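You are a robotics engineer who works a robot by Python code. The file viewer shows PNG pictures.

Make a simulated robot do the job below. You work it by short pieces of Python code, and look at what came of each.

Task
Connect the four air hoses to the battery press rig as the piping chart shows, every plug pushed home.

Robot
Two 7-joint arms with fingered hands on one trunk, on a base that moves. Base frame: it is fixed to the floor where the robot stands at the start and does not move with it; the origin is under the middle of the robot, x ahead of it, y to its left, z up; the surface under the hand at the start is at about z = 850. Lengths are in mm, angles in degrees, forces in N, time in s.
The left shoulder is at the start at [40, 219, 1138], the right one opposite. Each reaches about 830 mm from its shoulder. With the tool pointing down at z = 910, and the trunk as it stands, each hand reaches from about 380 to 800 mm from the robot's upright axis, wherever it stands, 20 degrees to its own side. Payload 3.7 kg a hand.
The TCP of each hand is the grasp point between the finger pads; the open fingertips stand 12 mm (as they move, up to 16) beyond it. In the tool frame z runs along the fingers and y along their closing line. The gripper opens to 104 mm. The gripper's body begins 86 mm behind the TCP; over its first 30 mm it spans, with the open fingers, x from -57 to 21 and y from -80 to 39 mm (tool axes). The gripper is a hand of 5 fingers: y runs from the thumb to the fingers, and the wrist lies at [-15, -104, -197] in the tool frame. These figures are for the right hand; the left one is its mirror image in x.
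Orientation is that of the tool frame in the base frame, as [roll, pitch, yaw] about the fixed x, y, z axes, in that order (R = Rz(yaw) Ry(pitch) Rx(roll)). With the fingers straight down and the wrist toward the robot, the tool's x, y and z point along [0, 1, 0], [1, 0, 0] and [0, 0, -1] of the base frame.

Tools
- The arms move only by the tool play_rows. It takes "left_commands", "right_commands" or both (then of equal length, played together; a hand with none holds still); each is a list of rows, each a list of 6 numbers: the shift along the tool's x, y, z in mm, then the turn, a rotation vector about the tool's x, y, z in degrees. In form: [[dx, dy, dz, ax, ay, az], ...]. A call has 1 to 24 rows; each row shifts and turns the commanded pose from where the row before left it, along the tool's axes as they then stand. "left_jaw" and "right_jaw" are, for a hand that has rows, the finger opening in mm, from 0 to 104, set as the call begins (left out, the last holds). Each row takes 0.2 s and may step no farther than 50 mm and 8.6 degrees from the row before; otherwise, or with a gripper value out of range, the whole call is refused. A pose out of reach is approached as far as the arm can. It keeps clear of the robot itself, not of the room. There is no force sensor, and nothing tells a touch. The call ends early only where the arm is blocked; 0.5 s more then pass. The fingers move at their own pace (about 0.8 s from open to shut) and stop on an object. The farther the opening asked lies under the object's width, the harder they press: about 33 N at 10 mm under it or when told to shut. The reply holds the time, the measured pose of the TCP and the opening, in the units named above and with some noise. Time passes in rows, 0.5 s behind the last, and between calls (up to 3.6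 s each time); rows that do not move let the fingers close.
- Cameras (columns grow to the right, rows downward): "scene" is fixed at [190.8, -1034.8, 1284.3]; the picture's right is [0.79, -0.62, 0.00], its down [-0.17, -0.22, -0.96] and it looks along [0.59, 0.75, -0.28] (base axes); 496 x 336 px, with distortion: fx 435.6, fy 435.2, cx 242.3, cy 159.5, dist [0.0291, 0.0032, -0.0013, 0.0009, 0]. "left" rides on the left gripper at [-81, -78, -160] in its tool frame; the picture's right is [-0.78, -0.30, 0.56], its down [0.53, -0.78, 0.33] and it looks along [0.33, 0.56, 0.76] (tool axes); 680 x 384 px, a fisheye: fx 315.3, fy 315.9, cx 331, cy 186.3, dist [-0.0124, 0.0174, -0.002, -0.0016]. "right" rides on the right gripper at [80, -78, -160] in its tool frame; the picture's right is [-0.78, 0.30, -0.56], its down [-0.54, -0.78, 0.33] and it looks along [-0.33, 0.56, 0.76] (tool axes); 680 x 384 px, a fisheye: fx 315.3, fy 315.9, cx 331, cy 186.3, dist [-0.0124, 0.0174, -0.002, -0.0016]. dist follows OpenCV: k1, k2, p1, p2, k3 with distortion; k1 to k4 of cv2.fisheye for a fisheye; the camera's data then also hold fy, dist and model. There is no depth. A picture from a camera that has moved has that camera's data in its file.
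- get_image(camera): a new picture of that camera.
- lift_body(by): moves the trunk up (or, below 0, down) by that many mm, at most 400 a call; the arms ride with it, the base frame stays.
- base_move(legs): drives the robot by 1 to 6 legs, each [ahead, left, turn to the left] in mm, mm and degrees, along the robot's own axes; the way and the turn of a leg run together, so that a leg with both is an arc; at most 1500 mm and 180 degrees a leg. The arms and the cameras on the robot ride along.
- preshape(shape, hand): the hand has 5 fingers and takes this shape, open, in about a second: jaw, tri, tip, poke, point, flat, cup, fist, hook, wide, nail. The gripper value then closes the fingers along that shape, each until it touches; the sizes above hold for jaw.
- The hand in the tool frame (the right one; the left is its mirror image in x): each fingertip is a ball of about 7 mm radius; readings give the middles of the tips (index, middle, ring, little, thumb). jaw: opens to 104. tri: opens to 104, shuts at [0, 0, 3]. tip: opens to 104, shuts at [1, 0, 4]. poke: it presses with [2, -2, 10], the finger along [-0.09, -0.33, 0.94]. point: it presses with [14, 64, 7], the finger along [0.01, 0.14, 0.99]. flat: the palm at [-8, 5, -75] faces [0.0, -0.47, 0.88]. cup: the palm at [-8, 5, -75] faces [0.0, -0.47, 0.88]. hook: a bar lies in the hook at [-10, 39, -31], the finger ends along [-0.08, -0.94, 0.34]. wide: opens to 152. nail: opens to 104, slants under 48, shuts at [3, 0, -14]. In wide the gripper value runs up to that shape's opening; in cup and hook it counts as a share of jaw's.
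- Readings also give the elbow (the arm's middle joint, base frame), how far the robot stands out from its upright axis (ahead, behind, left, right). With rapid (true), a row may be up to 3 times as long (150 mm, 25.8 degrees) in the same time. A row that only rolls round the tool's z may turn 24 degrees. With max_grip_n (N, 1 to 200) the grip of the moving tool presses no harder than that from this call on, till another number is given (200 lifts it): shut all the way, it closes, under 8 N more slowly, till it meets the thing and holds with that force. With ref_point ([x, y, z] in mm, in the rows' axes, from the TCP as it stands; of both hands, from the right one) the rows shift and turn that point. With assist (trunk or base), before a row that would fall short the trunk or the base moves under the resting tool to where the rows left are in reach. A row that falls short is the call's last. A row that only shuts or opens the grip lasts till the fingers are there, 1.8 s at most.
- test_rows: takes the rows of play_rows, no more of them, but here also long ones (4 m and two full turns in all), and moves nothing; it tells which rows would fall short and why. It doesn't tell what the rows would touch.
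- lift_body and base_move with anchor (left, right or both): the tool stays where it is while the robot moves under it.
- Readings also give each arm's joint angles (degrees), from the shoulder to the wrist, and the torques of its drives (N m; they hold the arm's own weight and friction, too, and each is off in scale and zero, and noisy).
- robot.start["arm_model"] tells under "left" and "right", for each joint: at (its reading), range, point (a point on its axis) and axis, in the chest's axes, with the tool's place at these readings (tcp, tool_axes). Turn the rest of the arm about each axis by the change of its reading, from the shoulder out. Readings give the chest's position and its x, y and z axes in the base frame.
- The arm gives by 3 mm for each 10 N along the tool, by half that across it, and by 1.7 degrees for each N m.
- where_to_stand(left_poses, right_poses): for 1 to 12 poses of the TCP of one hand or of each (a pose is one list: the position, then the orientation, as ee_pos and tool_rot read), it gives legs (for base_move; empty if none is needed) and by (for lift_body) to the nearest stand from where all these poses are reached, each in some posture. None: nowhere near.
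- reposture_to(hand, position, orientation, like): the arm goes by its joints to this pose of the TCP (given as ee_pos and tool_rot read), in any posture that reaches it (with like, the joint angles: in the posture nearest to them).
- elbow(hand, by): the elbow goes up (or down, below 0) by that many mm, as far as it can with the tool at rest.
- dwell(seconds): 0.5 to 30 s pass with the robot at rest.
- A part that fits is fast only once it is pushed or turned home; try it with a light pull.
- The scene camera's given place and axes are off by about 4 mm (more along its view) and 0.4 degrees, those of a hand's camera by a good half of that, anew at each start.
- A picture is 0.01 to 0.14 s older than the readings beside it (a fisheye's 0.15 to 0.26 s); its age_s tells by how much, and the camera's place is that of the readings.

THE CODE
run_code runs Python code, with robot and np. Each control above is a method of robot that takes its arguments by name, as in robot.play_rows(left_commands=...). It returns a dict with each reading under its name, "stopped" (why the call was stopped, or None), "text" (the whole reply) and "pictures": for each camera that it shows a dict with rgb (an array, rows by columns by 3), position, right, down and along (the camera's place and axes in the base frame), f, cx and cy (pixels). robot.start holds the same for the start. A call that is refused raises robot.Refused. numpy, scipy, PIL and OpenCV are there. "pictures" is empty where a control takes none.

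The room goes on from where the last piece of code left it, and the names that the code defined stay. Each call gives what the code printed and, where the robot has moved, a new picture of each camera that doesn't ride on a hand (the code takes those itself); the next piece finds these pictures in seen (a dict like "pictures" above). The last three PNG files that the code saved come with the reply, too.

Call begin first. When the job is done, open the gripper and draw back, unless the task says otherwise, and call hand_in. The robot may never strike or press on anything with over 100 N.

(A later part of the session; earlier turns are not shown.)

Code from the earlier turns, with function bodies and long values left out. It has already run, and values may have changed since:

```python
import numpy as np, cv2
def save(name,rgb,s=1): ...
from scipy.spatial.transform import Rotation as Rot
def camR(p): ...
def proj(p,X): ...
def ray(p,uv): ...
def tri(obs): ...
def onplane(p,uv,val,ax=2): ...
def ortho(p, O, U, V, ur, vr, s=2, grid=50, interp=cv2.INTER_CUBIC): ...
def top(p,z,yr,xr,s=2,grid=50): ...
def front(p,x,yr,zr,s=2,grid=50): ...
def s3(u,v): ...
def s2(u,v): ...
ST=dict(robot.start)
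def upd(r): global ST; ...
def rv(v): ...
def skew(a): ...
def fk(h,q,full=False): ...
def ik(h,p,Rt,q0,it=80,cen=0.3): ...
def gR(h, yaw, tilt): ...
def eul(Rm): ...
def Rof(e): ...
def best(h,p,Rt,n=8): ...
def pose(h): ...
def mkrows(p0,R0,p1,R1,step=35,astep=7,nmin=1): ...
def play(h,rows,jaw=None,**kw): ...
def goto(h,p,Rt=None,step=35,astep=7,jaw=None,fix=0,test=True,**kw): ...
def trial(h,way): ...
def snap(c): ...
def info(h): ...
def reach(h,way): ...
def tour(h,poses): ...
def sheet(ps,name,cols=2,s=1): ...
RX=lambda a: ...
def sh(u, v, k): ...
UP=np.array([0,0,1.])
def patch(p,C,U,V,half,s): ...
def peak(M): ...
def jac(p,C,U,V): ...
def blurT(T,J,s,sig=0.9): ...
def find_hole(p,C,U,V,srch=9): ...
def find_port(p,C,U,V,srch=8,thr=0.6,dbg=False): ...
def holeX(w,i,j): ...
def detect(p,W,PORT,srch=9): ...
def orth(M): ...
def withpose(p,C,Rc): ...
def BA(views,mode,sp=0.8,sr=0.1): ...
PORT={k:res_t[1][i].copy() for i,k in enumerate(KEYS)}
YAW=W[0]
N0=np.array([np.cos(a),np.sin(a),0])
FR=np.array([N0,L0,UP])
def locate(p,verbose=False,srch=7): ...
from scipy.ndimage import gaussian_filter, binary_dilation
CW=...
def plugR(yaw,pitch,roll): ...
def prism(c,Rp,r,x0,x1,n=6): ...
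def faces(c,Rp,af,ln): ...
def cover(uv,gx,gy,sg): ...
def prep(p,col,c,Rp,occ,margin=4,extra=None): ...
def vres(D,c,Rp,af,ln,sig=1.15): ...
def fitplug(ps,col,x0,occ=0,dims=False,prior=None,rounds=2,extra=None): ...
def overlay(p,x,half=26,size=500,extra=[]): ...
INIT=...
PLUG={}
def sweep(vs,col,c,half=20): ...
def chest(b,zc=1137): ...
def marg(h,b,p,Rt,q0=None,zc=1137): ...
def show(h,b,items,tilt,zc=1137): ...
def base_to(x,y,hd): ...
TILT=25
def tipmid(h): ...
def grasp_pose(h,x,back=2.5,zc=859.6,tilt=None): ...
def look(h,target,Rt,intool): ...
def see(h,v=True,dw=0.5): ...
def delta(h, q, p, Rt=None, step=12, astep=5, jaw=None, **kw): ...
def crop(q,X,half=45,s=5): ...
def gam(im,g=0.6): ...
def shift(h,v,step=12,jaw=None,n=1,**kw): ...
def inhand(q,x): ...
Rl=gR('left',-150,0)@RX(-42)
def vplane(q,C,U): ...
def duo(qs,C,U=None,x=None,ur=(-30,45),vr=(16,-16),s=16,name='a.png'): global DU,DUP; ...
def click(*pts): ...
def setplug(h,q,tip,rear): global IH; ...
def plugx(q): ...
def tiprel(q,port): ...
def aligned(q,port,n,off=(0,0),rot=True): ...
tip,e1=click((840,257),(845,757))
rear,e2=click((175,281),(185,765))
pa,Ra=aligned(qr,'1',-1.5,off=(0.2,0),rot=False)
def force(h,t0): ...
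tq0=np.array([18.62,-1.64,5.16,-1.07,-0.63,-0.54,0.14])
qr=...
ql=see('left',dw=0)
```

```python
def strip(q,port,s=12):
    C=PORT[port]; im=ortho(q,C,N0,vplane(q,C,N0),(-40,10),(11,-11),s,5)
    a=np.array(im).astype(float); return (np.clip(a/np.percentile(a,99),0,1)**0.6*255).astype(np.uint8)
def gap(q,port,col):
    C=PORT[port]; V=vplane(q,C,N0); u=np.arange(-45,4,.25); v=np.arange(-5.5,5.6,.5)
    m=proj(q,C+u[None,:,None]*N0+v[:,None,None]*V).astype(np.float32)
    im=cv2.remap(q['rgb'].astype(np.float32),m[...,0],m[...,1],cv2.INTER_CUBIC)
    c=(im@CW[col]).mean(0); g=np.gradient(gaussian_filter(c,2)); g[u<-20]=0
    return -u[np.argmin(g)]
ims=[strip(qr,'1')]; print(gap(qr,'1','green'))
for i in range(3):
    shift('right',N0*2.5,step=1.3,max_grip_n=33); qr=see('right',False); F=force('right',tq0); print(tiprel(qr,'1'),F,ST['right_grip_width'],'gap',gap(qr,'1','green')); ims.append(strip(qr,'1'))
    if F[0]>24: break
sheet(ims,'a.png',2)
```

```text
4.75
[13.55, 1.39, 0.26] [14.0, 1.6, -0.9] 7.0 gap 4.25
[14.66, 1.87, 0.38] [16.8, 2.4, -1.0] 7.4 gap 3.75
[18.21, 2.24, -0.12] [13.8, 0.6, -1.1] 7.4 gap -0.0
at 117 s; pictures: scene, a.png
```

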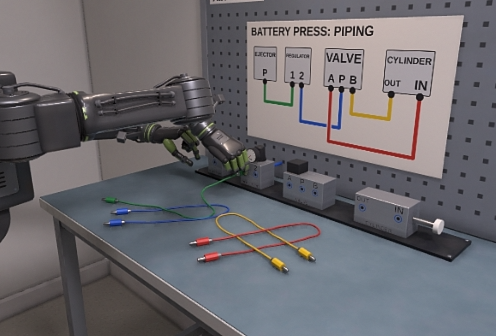

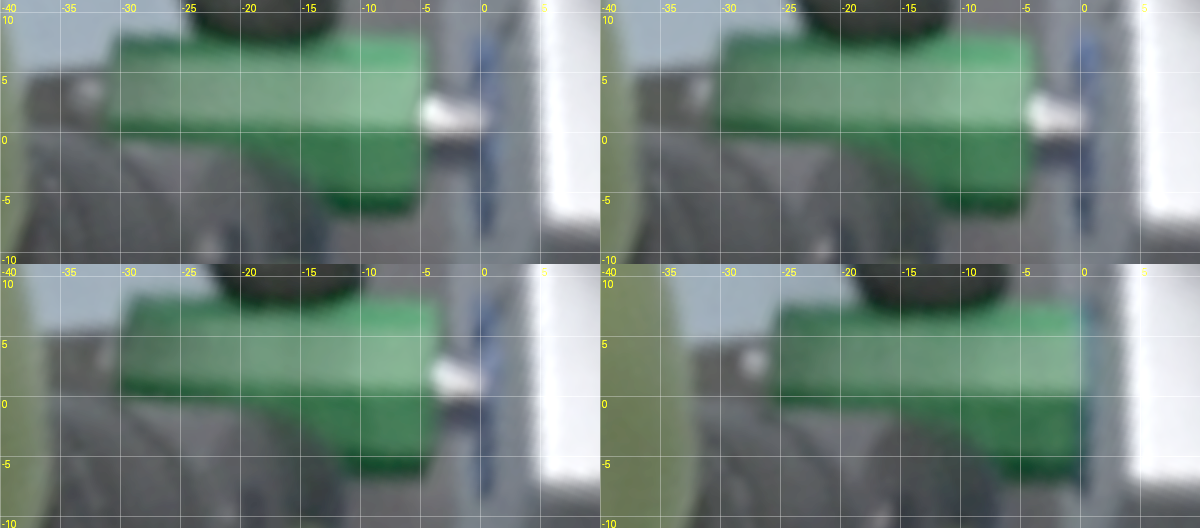

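```python
ims=[]
for d in (2,-7,-3,-2.5):
    shift('right',N0*d,step=2); qr=see('right',False); F=force('right',tq0); print(d,tiprel(qr,'1'),F,ST['right_grip_width'],'gap',gap(qr,'1','green')); ims.append(strip(qr,'1'))
    if F[0]<-4: break
sheet(ims,'a.png',2)
```

```text
2 [20.48, 2.96, 0.48] [16.1, 0.8, -1.1] 6.5 gap -0.0
-7 [18.69, 2.55, 0.55] [-0.4, -2.9, -0.6] 6.2 gap -0.0
-3 [17.79, 2.33, 0.74] [-6.6, -3.7, 1.9] 6.1 gap -0.25
at 121 s; pictures: scene, a.png
```

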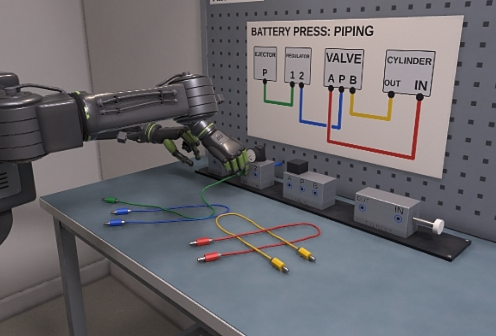

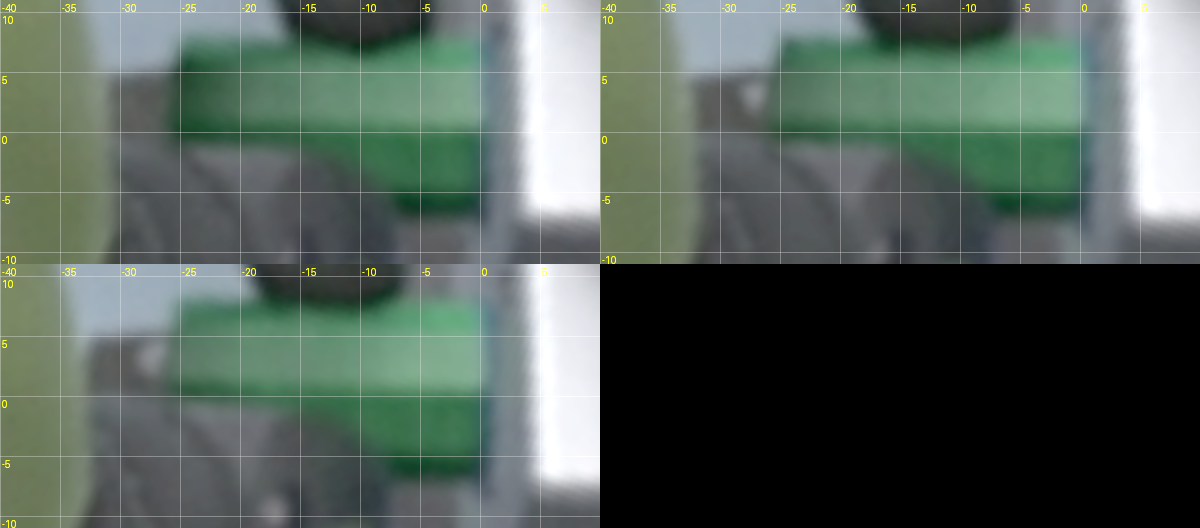

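```python
shift('right',N0*3,step=2)
play('right',[[0]*6]*3,jaw=26)
shift('right',-N0*8+UP*30,step=10)
ql=see('left'); save('b.png',ql['rgb'],2)
goto('left',[680,220,980],Rl)
goto('right',[780,-110,1000],gR('right',45,20))
goto('right',[690,-110,1020],gR('right',110,10)); info('right')
qr=see('right'); save('a.png',qr['rgb'],2)
```

```text
left loc 13 ['2', 'A', 'P'] d [-0.14, 0.33, 0.27, -0.06, -0.08, -0.0] med px 0.026
right pos [692.5, -109.8, 1020.8] rot [179.9, -10.1, 109.9] w 26.5 q [113.1, 57.5, -100.8, 126.1, 73.1, -67.2, 74.7] elbow [564.2, -485.3, 1206.9]
right loc 22 ['eP'] d [-0.07, 0.12, 0.44, 0.03, -0.13, -0.0] med px 0.022
at 133 s; pictures: scene, b.png, a.png
```

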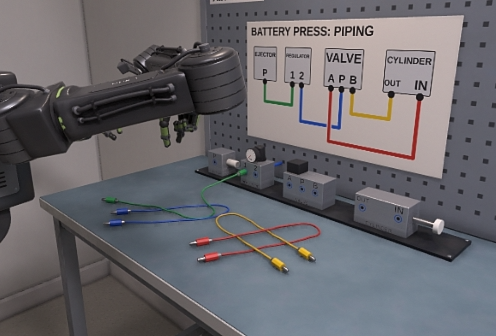

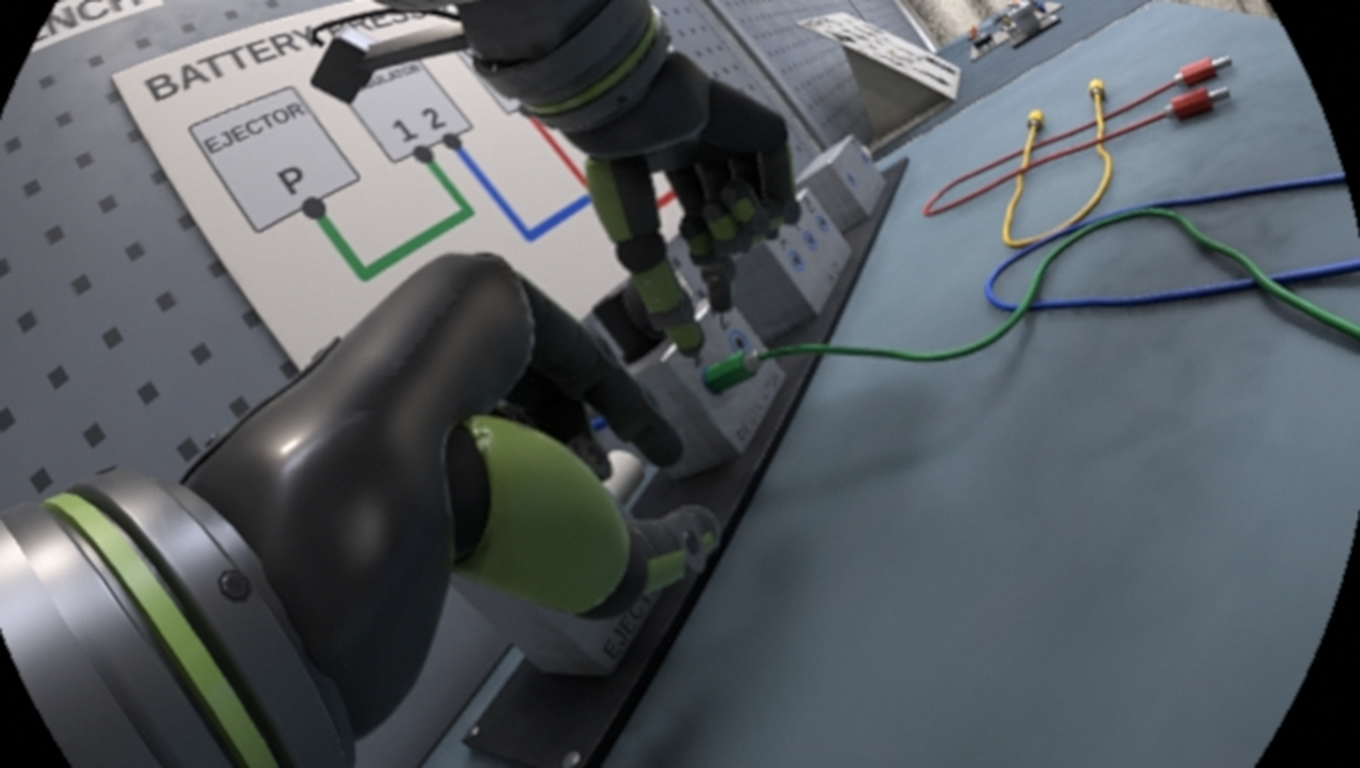

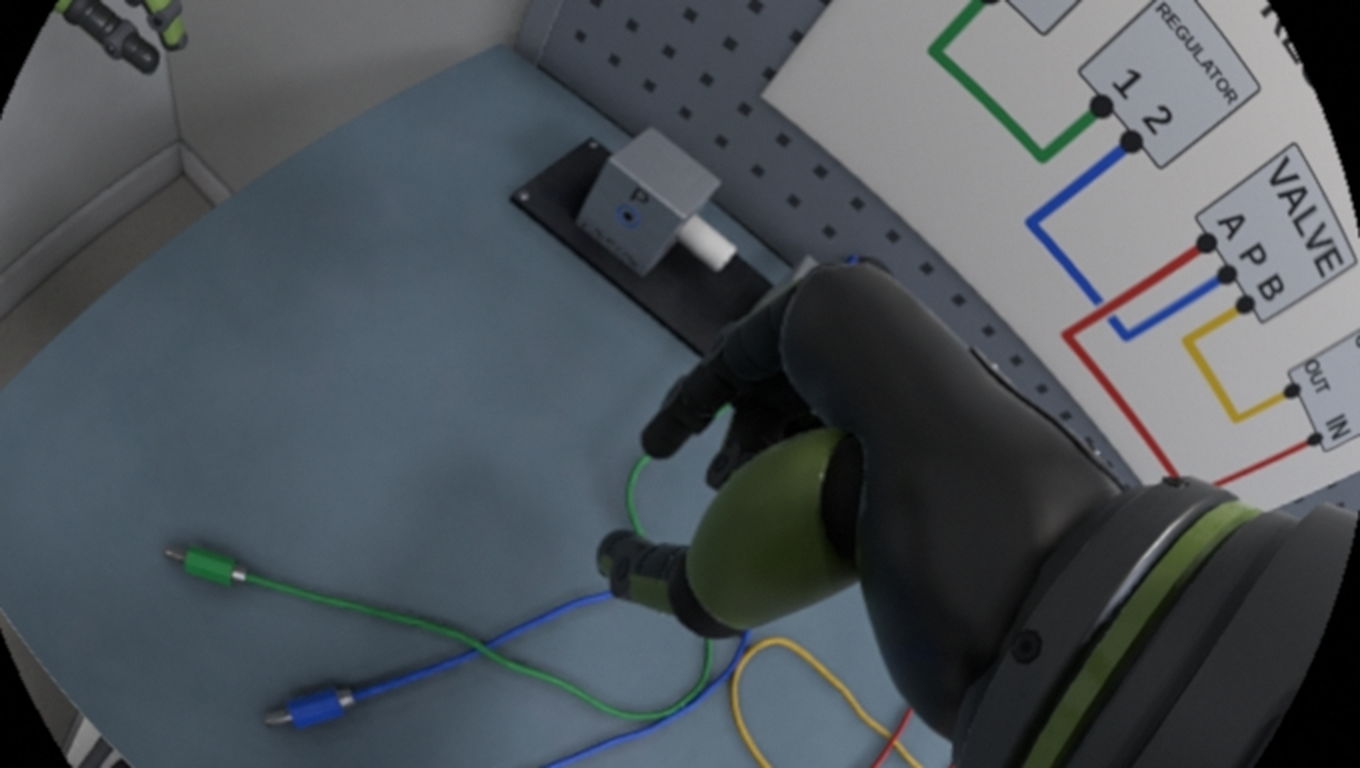

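```python
def flat(x): return np.array([(x[2]-858.3)/0.15,x[4]/0.7])
def refit(k,qs,x0=None,occ=0):
    x0=PLUG[k][:6].copy() if x0 is None else np.array(x0,float); x0[2]=858.3; x0[4]=0
    x,e=fitplug(qs,INIT[k][0],x0,occ=occ,prior=flat,rounds=2); print(k,x,round(e,2)); PLUG[k]=x; return x
x=refit('g2',[qr])
goto('left',[640,330,1060],gR('left',-100,0))
pg,Rg=grasp_pose('right',x,back=3.5,zc=859.0)
print(reach('right',[(pg+[0,0,35],Rg),(pg,Rg)]))
goto('right',pg+[0,0,25],Rg,jaw=32); info('right')
qr=see('right'); x=refit('g2',[qr],occ=45)
sheet([gam(overlay(qr,x,size=780))],'a.png',1); save('b.png',qr['rgb'],1.5)
```

```text
g2 [ 565.4    5.1  863.   -40.6  -73.1 -137.3] 5.36
(False, 'right hand would fall short: row 2, 3, 4, 5 (row 2: joint 6, 7 at its end (1 is at the shoulder); short by 10.0 mm and 7.0 degrees; another posture of the arm reaches the last pose; with assist the robot looks for a place from which the rows are in reach)')
goto off right [ 70.9 -65.4  72. ] 82.7 time_s: 138.3
left_ee_pos: [638.7, 332.0, 1061.0]
left_tool_rot: [179.8, 0.1, 80.1]
left_grip_width: 14.4
left_shape: tip
left_fingertips: [[-1.1, 14.8, 4.7], [8.5, -4.3, -47.2], [25.1, -6.8, -56.0], [36.3, -7.6, -60.4], [0.1, -16.1, 3.0]]
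left_joint angles: [97.4, 61.8, -77.1, 97.5, 89.8, -71.9, 10
right pos [632.1, -57.5, 959.4] rot [173.7, -16.5, 43.8] w 31.2 q [104.0, 16.3, -103.5, 123.5, 74.0, -115.0, 172.7] elbow [626.0, -267.0, 1206.6]
right loc 10 ['eP', '2', 'A', 'P', 'B'] d [0.23, 0.5, 0.56, -0.02, -0.01, -0.05] med px 0.033
g2 [ 564.6    5.8  858.3  -55.     0.5 -177.8] 0.6
at 139 s; pictures: scene, a.png, b.png
```

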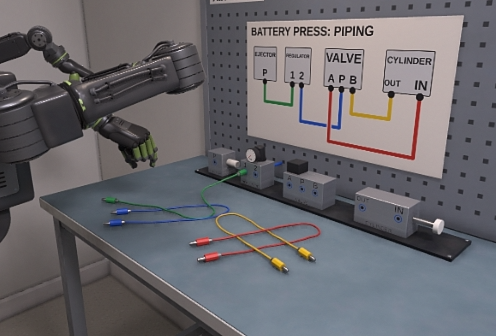

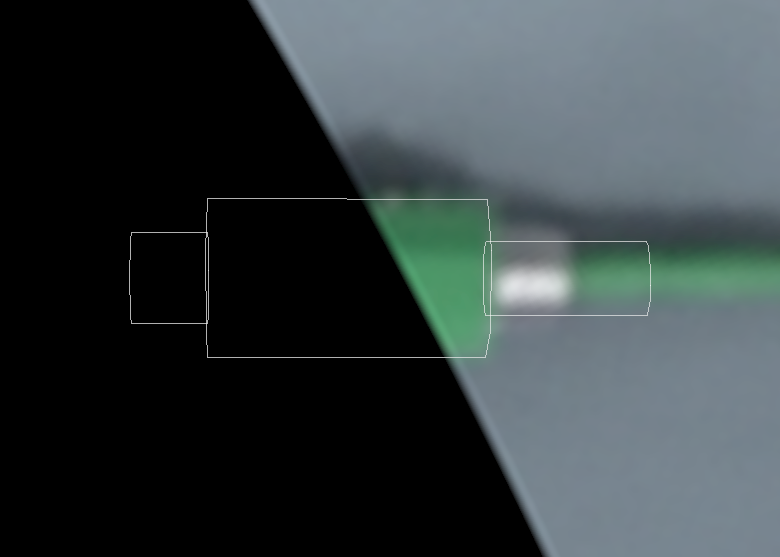

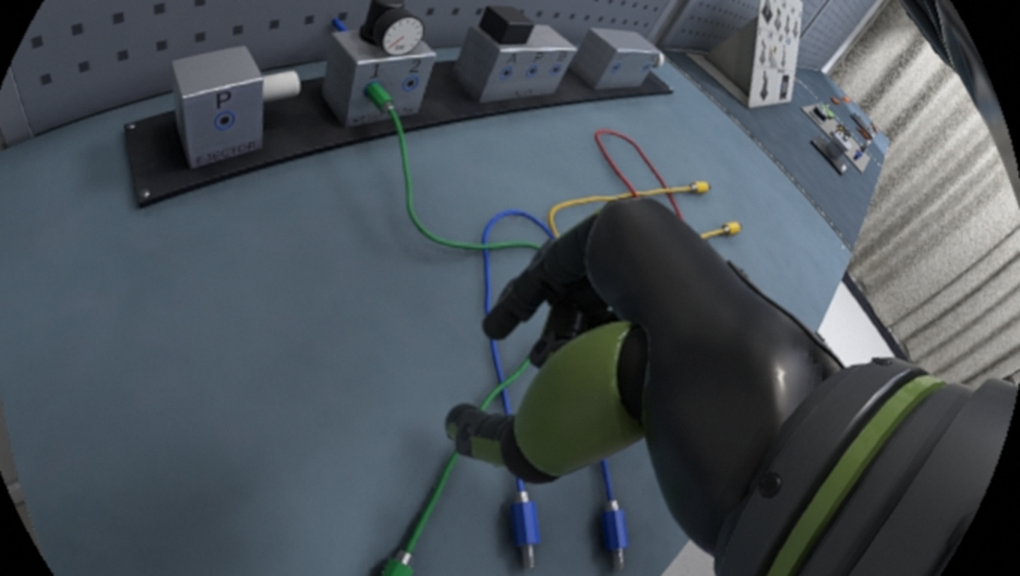

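```python
_goto=goto
def goto(h,p,Rt=None,**kw):
    Rt=pose(h)[1] if Rt is None else Rt
    ok,t=reach(h,[(p,Rt)])
    if not ok: raise RuntimeError(t)
    p0,R0=pose(h); p=np.array(p,float)
    r=play(h,mkrows(p0,R0,p,Rt,kw.pop('step',30),kw.pop('astep',7)),kw.pop('jaw',None),**kw)
    p0,R0=pose(h); e=np.linalg.norm(p0-p); ea=np.degrees(np.linalg.norm(Rot.from_matrix(R0.T@Rt).as_rotvec()))
    if r['stopped'] or e>10 or ea>3: info(h); raise RuntimeError(('goto off',h,p0-p,ea,r['stopped']))
    return r
from scipy.ndimage import label, distance_transform_edt
def blobs(q,col,near,half=70):
    im,ok=patch(q,np.array([near[0],near[1],858.3]),np.array([1.,0,0]),np.array([0,1.,0]),half,2)
    c=(im@CW[col])/(im.mean(2)+20); m=(c>0.5*np.percentile(c[ok],99.3))&ok
    core=distance_transform_edt(m)>9; lb,n=label(core); out=[]
    for i in range(1,n+1):
        v,u=np.nonzero(lb==i)
        if len(u)<25: continue
        Pp=np.c_[u,v]/2-half+np.array(near[:2]); w,V=np.linalg.eigh(np.cov(Pp.T))
        out.append((Pp.mean(0),np.degrees(np.arctan2(V[1,1],V[0,1]))))
    return sorted(out,key=lambda t:np.linalg.norm(t[0]-near[:2]))
def refit(k,qs,x0=None,occ=0,seek=False):
    x0=PLUG[k][:6].copy() if x0 is None else np.array(x0,float); x0[2]=858.3; x0[4]=0
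    if seek:
        c,a=blobs(qs[0],INIT[k][0],x0)[0]; x0[:2]=c; x0[3]+=(a-x0[3]+90)%180-90; print('blob',x0)
    x,e=fitplug(qs,INIT[k][0],x0,occ=occ,prior=flat,rounds=2); print(k,x,round(e,2))
    if np.linalg.norm(x[:3]-x0[:3])>5 or abs(x[3]-x0[3])>12: raise RuntimeError('fit ran away')
    PLUG[k]=x; return x
goto('right',[640,-20,960],gR('right',115,20)); info('right')
qr=see('right'); x=refit('g2',[qr],[564,6,858,125,0,0],seek=True)
sheet([gam(overlay(qr,x,size=780))],'a.png',1); save('b.png',qr['rgb'],1.5)
```

```text
right pos [641.9, -20.2, 961.1] rot [-179.6, -20.3, 114.9] w 31.2 q [108.3, 45.7, -109.3, 128.9, 58.7, -53.4, 95.9] elbow [597.4, -427.9, 1206.0]
right loc 31 ['eP', '2'] d [-1.25, 0.01, -0.34, -0.01, -0.09, 0.07] med px 0.025
blob [566.1   6.2 858.3 125.3   0.    0. ]
g2 [566.7   5.7 858.2 124.7  -0.8   7.2] 0.82
at 142 s; pictures: scene, a.png, b.png
```

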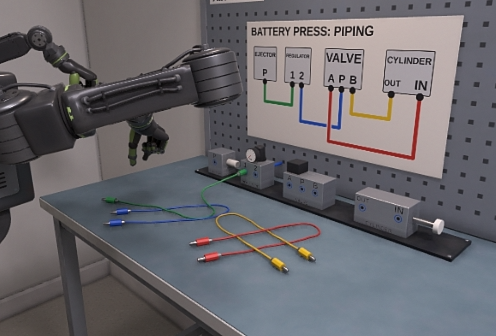

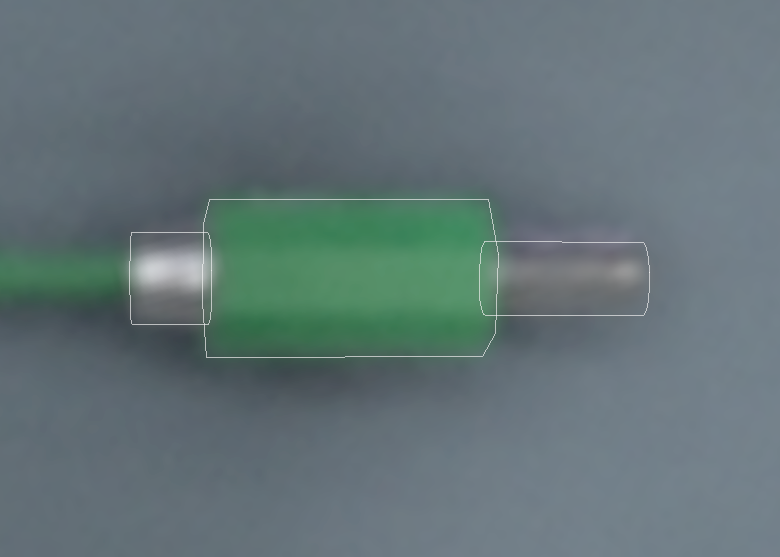

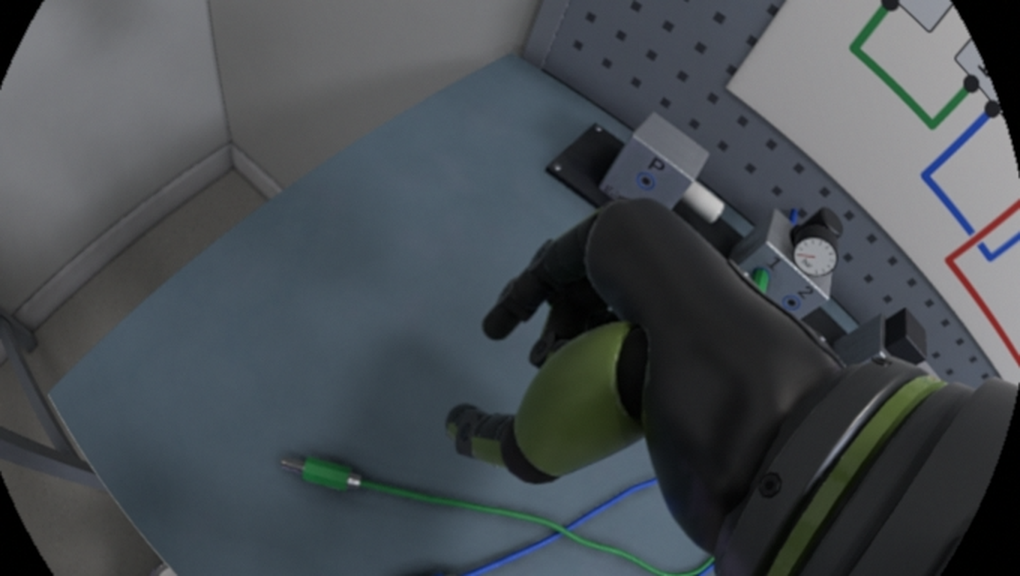

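```python
def descend(h,k,back=3.5,zc=859.0,tilt=None,jaw=32):
    x=PLUG[k]; pg,Rg=grasp_pose(h,x,back=back,zc=zc,tilt=tilt)
    ok,t=reach(h,[(pg+[0,0,40],Rg),(pg,Rg)]); assert ok,t
    goto(h,pg+[0,0,40],Rg,jaw=jaw); q=see(h,False)
    delta(h,q,pg+[0,0,7],Rg); q=see(h); print(q['tcp']-pg)
    delta(h,q,pg+[0,0,1.5],Rg,step=3); q=see(h,False); print(q['tcp']-pg)
    delta(h,q,pg,Rg,step=3); q=see(h,False); print(q['tcp']-pg); info(h)
    m=q['tcp']+q['R']@tipmid(h)
    sheet([gam(overlay(q,x,size=780,extra=[q['tcp']+q['R']@np.array(ST[h+'_fingertips'][i]) for i in (0,4)]))],'a.png',1)
    return q
qr=descend('right','g2')
```

```text
right loc 9 ['eP', '2'] d [-0.57, 0.48, 0.55, 0.05, -0.11, 0.01] med px 0.03
[0.  0.1 7.9]
[0.5 0.2 1.6]
[-0.2  0.7  0.3]
right pos [571.1, 1.9, 863.3] rot [180.0, -24.7, 124.9] w 31.0 q [87.0, 42.4, -111.8, 131.9, 30.7, -48.7, 104.1] elbow [613.8, -408.6, 1122.9]
at 148 s; pictures: scene, a.png
```

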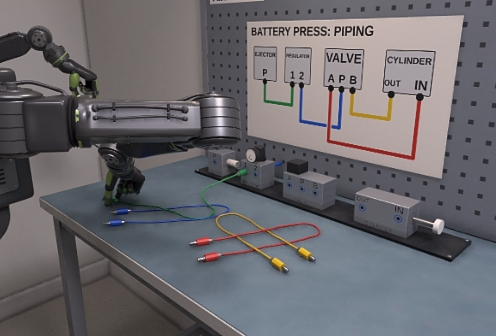

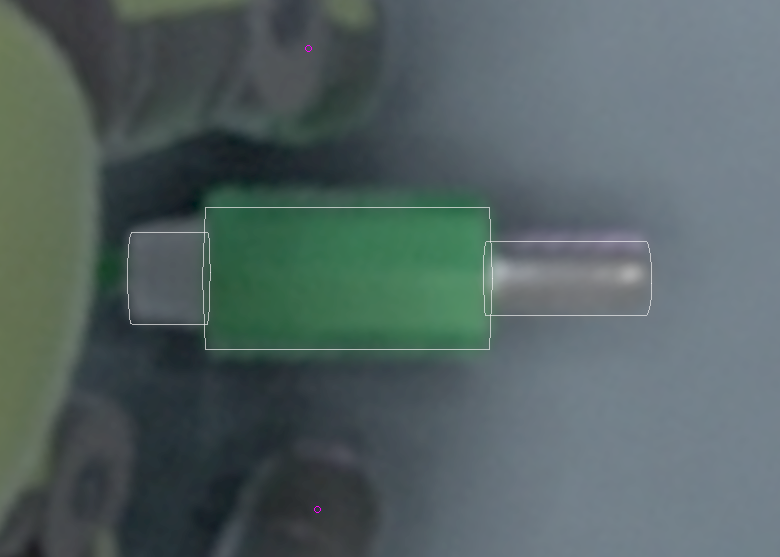

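```python
def close(h):
    play(h,[[0]*6]*3,jaw=0,max_grip_n=12); w1=ST[h+'_grip_width']
    play(h,[[0]*6]*3,jaw=0,max_grip_n=28); print('width',w1,ST[h+'_grip_width'],ST[h+'_fingertips'][0],ST[h+'_fingertips'][4])
close('right')
shift('right',[0,0,40],step=8)
goto('left',[640,380,1080],gR('left',-100,0))
goto('right',[630,190,920],gR('right',115,TILT),step=15); info('right')
qr=see('right'); save('b.png',qr['rgb'],1.5)
ql=see('left',dw=0); save('a.png',ql['rgb'],1.5)
```

```text
width 8.4 5.4 [10.5, 7.2, 4.5] [-0.3, -13.7, 3.2]
right pos [628.8, 190.1, 917.3] rot [-179.8, -24.9, 115.0] w 0.1 q [93.5, 9.3, -102.0, 98.3, 50.9, -55.2, 106.0] elbow [632.9, -224.8, 1154.4]
right loc 28 ['eP'] d [-0.11, -0.02, 1.17, 0.07, -0.03, 0.01] med px 0.031
left loc 1 [] d [-0.16, -0.42, -0.04, -0.01, 0.01, -0.03] med px 0.012
at 156 s; pictures: scene, b.png, a.png
```

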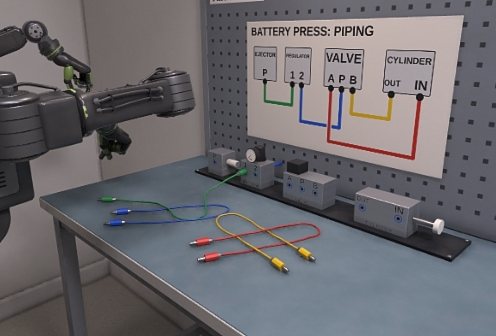

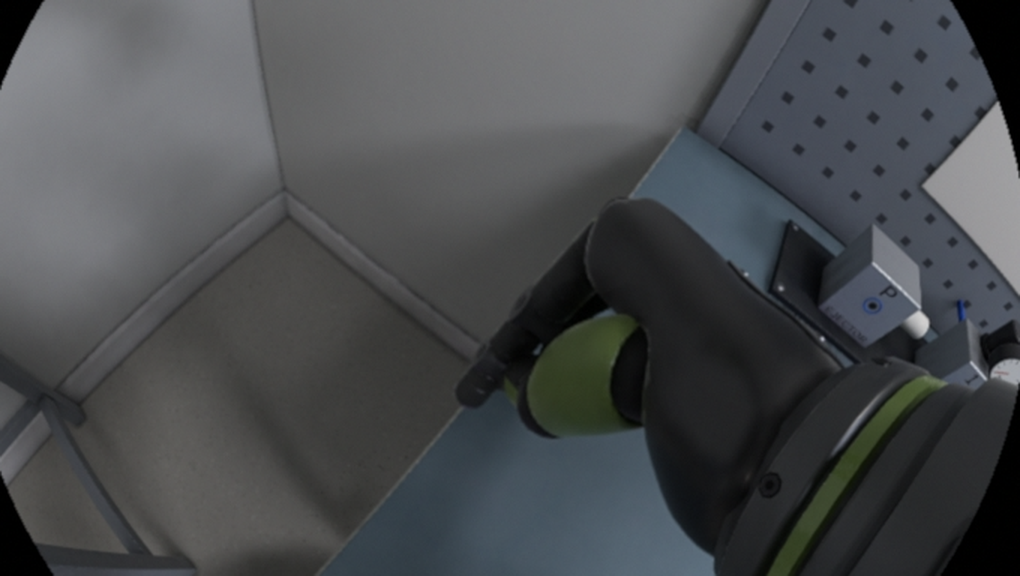

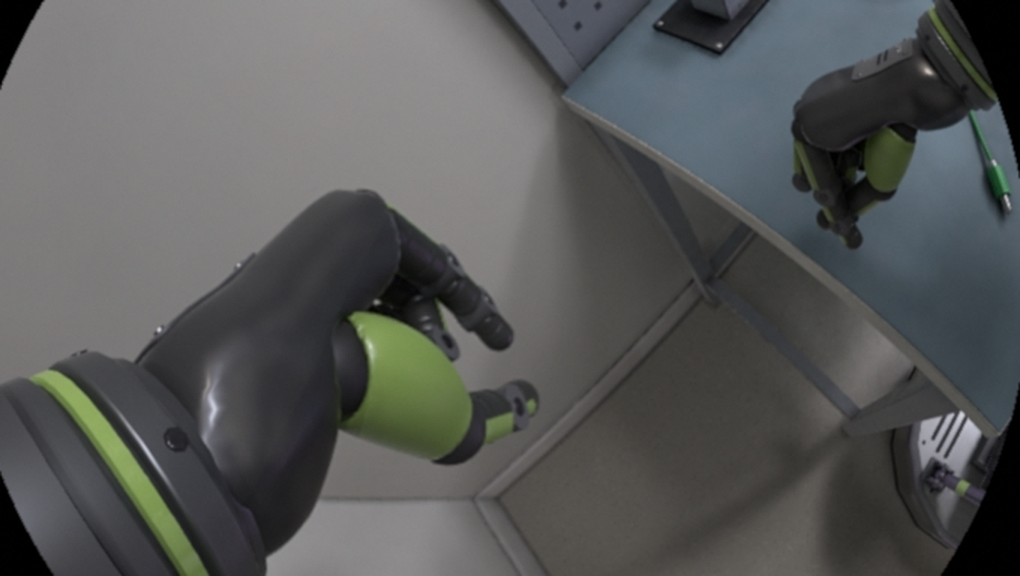

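```python
goto('right',[640,-10,970],gR('right',115,20),jaw=32); info('right'); print(ST['right_fingertips'])
qr=see('right'); print(blobs(qr,'green',PLUG['g2']))
save('b.png',qr['rgb'],1.5); top(qr,856,(150,-300),(900,480),2).save('c.png')
```

```text
right pos [640.7, -11.8, 969.7] rot [179.7, -20.4, 115.2] w 30.6 q [105.4, 45.1, -104.7, 128.5, 59.1, -56.3, 94.9] elbow [602.6, -423.3, 1200.1]
[[0.4, 23.1, 3.8], [-9.9, -4.0, -47.1], [-24.9, -6.8, -54.5], [-36.4, -7.7, -61.9], [0.5, -24.7, 2.4]]
right loc 32 [] d [-0.57, -0.6, -0.16, -0.03, 0.01, -0.14] med px 0.029
[(array([561.8,  17. ]), np.float64(142.02139809853475))]
at 159 s; pictures: scene, b.png, c.png
```

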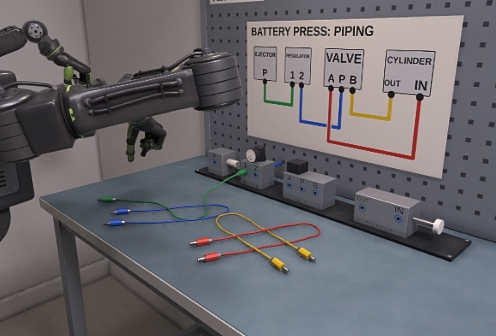

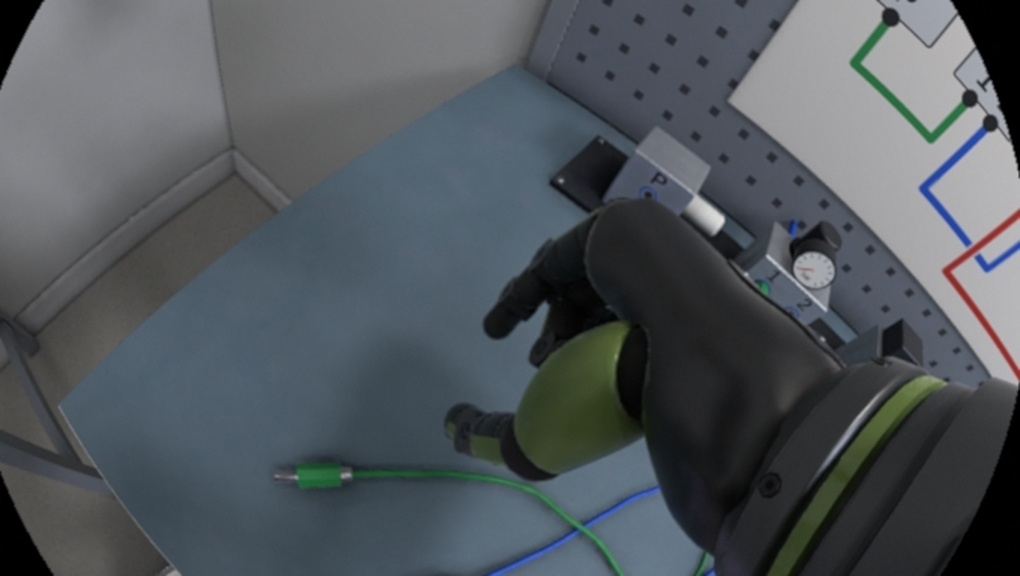

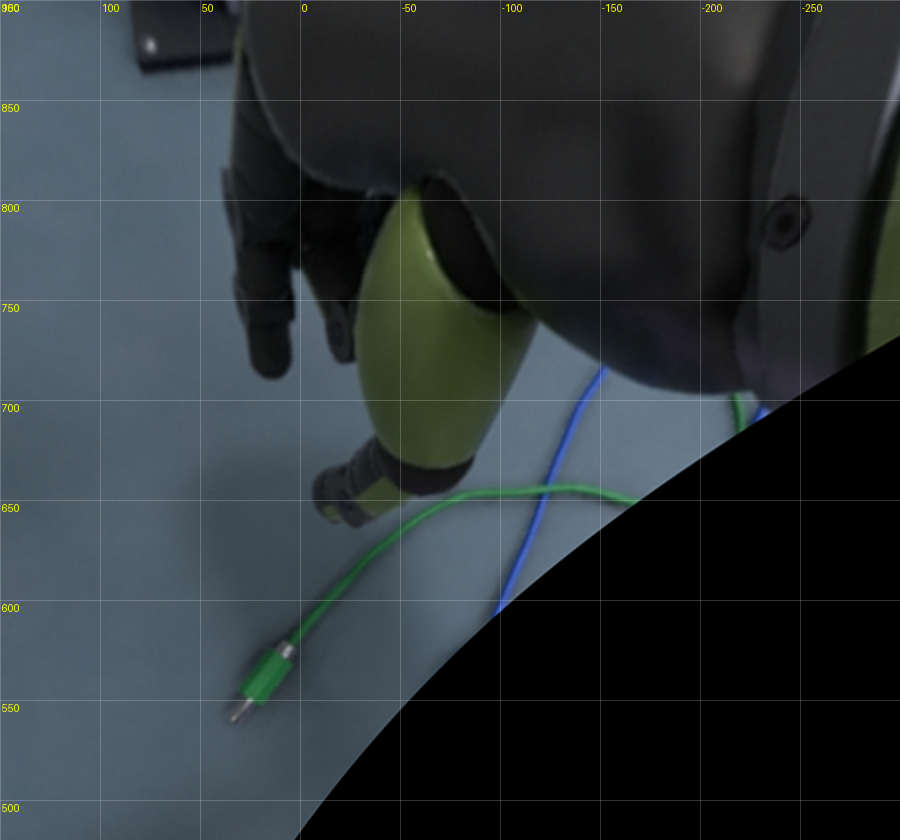

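```python
x=refit('g2',[qr],seek=True,x0=[562,17,858,142,0,0])
qr=descend('right','g2',back=2.5,zc=858.7)
im0=gam(overlay(qr,x,size=780))
play('right',[[0]*6]*3,jaw=0,max_grip_n=10); qr=see('right',False); print(ST['right_grip_width'],ST['right_fingertips'])
sheet([im0,gam(overlay(qr,x,size=780))],'a.png',2)
```

```text
blob [561.8  17.  858.3 142.3   0.    0. ]
g2 [562.3  17.  858.2 141.8  -1.4   4.3] 0.75
right loc 17 ['eP'] d [-1.14, -0.54, -0.39, 0.06, -0.07, -0.07] med px 0.036
[-0.2 -0.9  7.4]
[-0.6  0.5  1.4]
[0.4 0.1 0.4]
right pos [567.1, 14.8, 862.9] rot [-179.7, -25.1, 141.7] w 33.0 q [89.4, 41.9, -111.0, 124.6, 51.1, -33.9, 75.1] elbow [617.0, -403.1, 1128.7]
9.8 [[0.6, 11.2, 3.2], [-8.9, -3.2, -51.0], [-25.5, -6.0, -60.3], [-34.7, -7.3, -66.3], [1.4, -13.7, 3.6]]
at 166 s; pictures: scene, a.png
```

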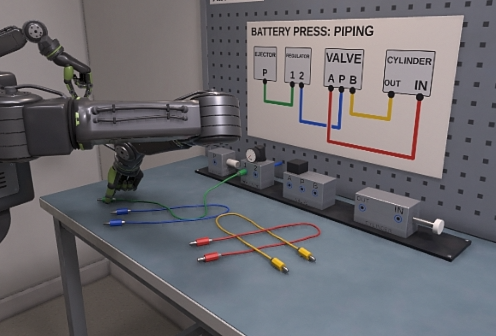

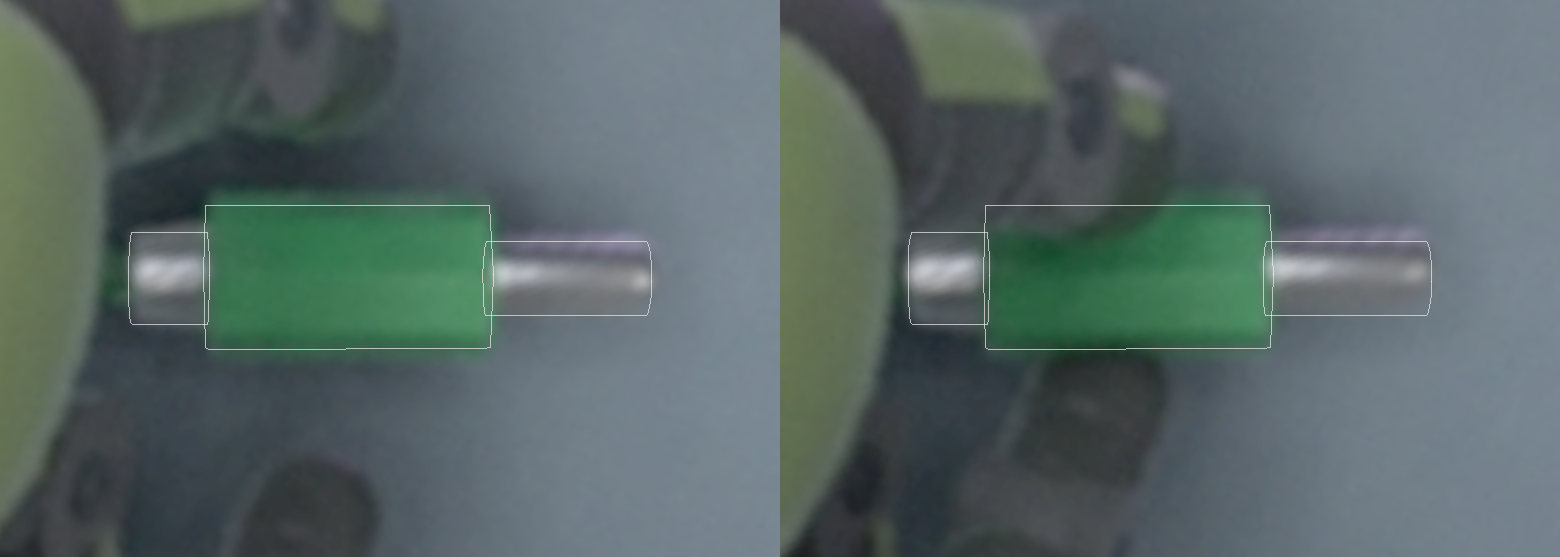

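```python
def held(h):
    f=ST[h+'_fingertips']; w=ST[h+'_grip_width']; print('w',w,f[0],f[4])
    if w<5 or abs(f[0][0]-f[4][0])>6: raise RuntimeError('grip doubtful')
shift('right',[0,0,35],step=8,max_grip_n=12); held('right')
qa=see('right',False)
goto('right',[600,90,915],gR('right',125,TILT),step=12); held('right')
qb=see('right',False)
goto('right',[630,170,915],gR('right',115,TILT),step=12); held('right')
qr=see('right',False); info('right')
sheet([gam(crop(q,q['tcp'],50,4)) for q in (qa,qb,qr)],'a.png',3)
```

```text
w 10.0 [0.6, 11.2, 3.2] [1.4, -13.7, 3.6]
w 10.1 [0.6, 11.2, 3.2] [2.3, -13.9, 3.1]
w 12.3 [0.6, 10.5, 4.1] [1.5, -14.3, 1.9]
right pos [630.0, 170.9, 912.9] rot [179.8, -24.9, 115.0] w 12.3 q [89.3, 13.2, -99.8, 101.9, 46.6, -57.4, 105.3] elbow [633.9, -246.6, 1136.2]
at 173 s; pictures: scene, a.png
```

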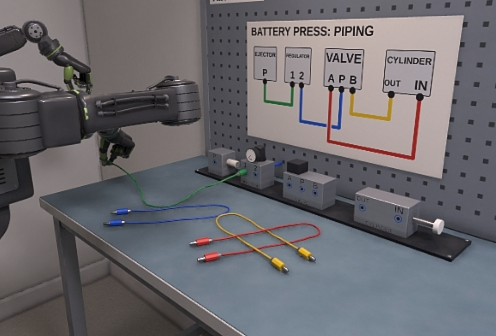

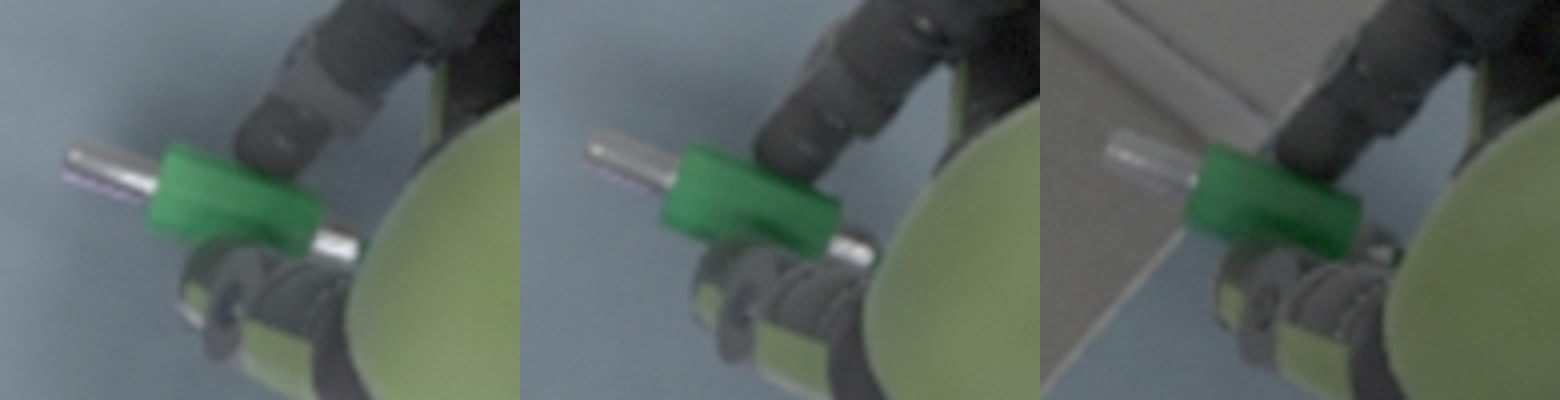

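```python
way=[([720,130,925],gR('right',75,TILT)),([790,50,920],gR('right',35,TILT)),(PORT['eP']-N0*65+[0,0,5],gR('right',YAW,TILT)),(PORT['eP']-N0*5+[0,0,4],gR('right',YAW,TILT))]
for i in range(1,5): print(reach('right',way[:i]))
for b in ((218,-89,17),(218,-50,17),(218,-30,10),(230,-60,25)):
  for zc in (1137,1200):
    print(b,zc,[ (round(m),np.round(q).tolist() if q is not None else None) for m,q in (marg('right',b,*w,zc=zc) for w in way[2:])])
```

```text
(True, 'every row is in reach')
(True, 'every row is in reach')
(True, 'every row is in reach')
(True, 'every row is in reach')
(218, -89, 17) 1137 [(7, [87.0, 2.0, -99.0, 59.0, 58.0, -108.0, 163.0]), (14, [82.0, -8.0, -85.0, 31.0, 39.0, -101.0, 145.0])]
(218, -89, 17) 1200 [(4, [69.0, -0.0, -77.0, 55.0, 28.0, -111.0, 155.0]), (9, [75.0, -14.0, -79.0, 18.0, 29.0, -92.0, 144.0])]
(218, -50, 17) 1137 [(6, [88.0, 10.0, -99.0, 70.0, 58.0, -109.0, 166.0]), (11, [82.0, 3.0, -88.0, 47.0, 44.0, -104.0, 150.0])]
(218, -50, 17) 1200 [(2, [69.0, 8.0, -79.0, 65.0, 31.0, -113.0, 157.0]), (14, [71.0, -0.0, -74.0, 41.0, 25.0, -101.0, 146.0])]
(218, -30, 10) 1137 [(8, [87.0, 3.0, -97.0, 64.0, 54.0, -107.0, 161.0]), (15, [82.0, -6.0, -85.0, 38.0, 39.0, -100.0, 144.0])]
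(218, -30, 10) 1200 [(5, [69.0, 1.0, -78.0, 60.0, 27.0, -110.0, 152.0]), (13, [73.0, -10.0, -77.0, 30.0, 26.0, -95.0, 142.0])]
(230, -60, 25) 1137 [(-99, None), (7, [86.0, 16.0, -96.0, 63.0, 54.0, -108.0, 161.0])]
(230, -60, 25) 1200 [(-99, None), (5, [69.0, 14.0, -74.0, 59.0, 29.0, -110.0, 153.0])]
at 173 s; pictures: scene
```

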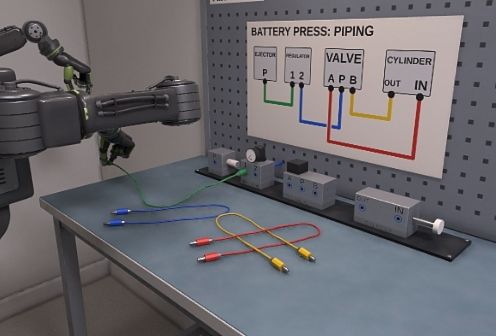

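```python
for w in way[:3]:
    goto('right',*w,step=15); held('right')
info('right')
def observer(port,off=(-30,140,22),yaw=-150,rx=-42):
    return PORT[port]-N0*45+FR.T@np.array(off,float),gR('left',yaw,0)@RX(rx)
pl,Rl=observer('eP'); print(pl)
goto('left',[700,300,980],Rl); goto('left',pl,Rl,step=20); info('left')
ql=see('left'); qr=see('right',dw=0); save('b.png',ql['rgb'],1.5)
duo([qr,ql],qr['tcp']+qr['R']@[0,-2,4])
```

```text
w 12.3 [0.6, 10.5, 4.1] [1.5, -14.3, 1.9]
w 11.3 [0.6, 10.5, 4.1] [1.5, -14.3, 1.9]
w 11.3 [0.6, 10.5, 4.1] [1.5, -14.3, 1.9]
right pos [824.5, -5.5, 904.4] rot [179.5, -25.2, 6.5] w 11.3 q [83.7, 2.4, -92.5, 59.9, 50.6, -111.7, 161.8] elbow [619.5, -192.4, 1108.1]
[800.8 134.1 920.8]
left pos [797.6, 134.9, 920.4] rot [137.9, 0.1, 29.9] w 14.4 q [61.8, 24.5, -56.5, 51.7, 135.1, -57.9, -84.1] elbow [410.5, 320.0, 1016.5]
left loc 30 ['eP'] d [-0.59, 0.26, 1.01, -0.01, -0.03, 0.06] med px 0.044
right loc 12 ['eP'] d [1.24, -0.3, 0.4, -0.01, -0.01, 0.04] med px 0.025
at 185 s; pictures: scene, b.png, a.png
```

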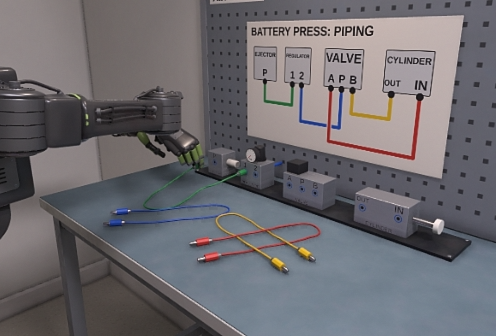

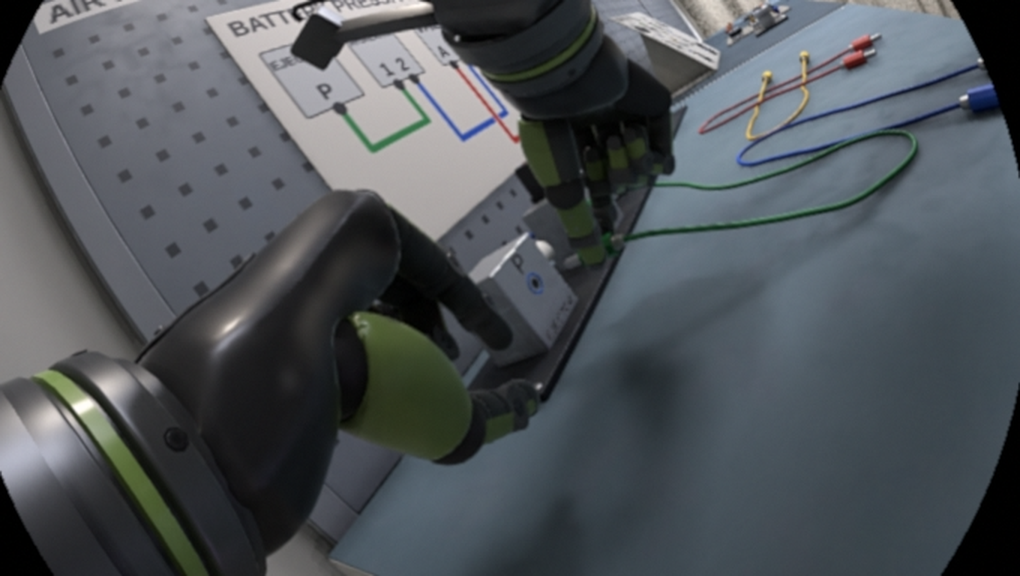

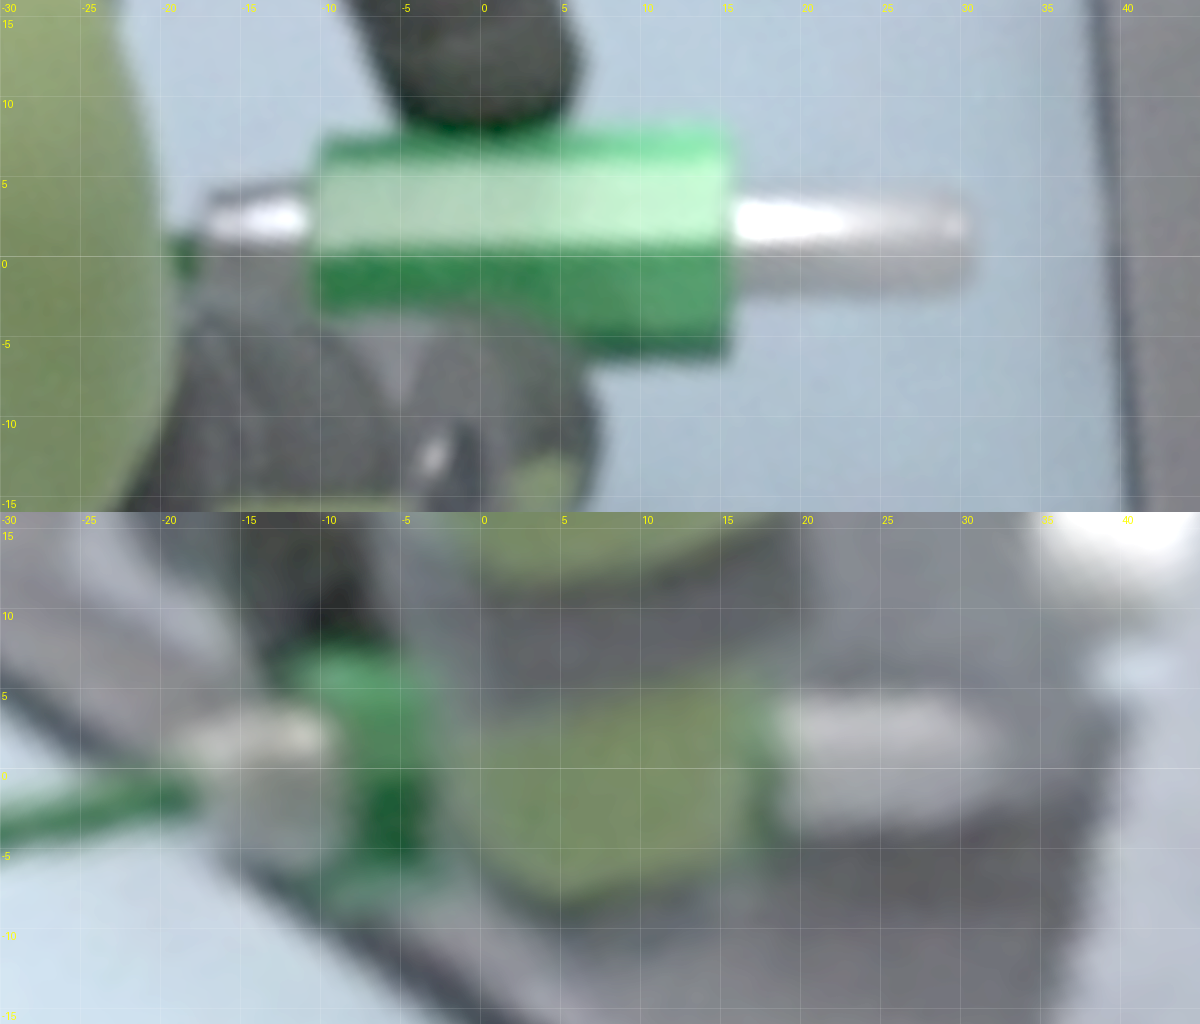

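```python
def approach(h,port,n,q,rot=True,off=(0,0),step=8):
    pa,Ra=aligned(q,port,n,off,rot)
    p0,R0=pose(h); ok,t=reach(h,[(pa,Ra),(pa+N0*(26-n),Ra)]); assert ok,t
    delta(h,q,pa,Ra,step=step); q=see(h,False); print('tip',tiprel(q,port)); return q
tip,e1=click((975,243),(970,758)); rear,e2=click((315,254),(325,778)); print(e1,e2)
setplug('right',qr,tip,rear)
qr=approach('right','eP',-12,qr); qr=approach('right','eP',-6,qr); info('right')
ql=see('left',dw=0)
duo([qr,ql],PORT['eP']-N0*30,x=plugx(qr))
```

```text
[[-0.0, 0.0], [0.0, -0.0]] [[-0.6, 0.2], [0.3, -0.3]]
len 41.0 yaw-rel -0.9 pitch 1.3 in hand [28.23, -1.36, 16.67] [0.916, 0.014, 0.402]
tip [-11.4, 1.49, -1.03]
tip [-6.18, -0.26, 0.74]
right pos [852.7, -2.9, 903.4] rot [179.7, -23.9, 7.5] w 11.3 q [84.6, -0.1, -92.4, 50.6, 49.9, -107.4, 154.6] elbow [616.1, -174.0, 1107.6]
left loc 29 ['eP'] d [-0.53, 0.14, 0.97, -0.03, -0.04, 0.07] med px 0.042
at 188 s; pictures: scene, a.png
```

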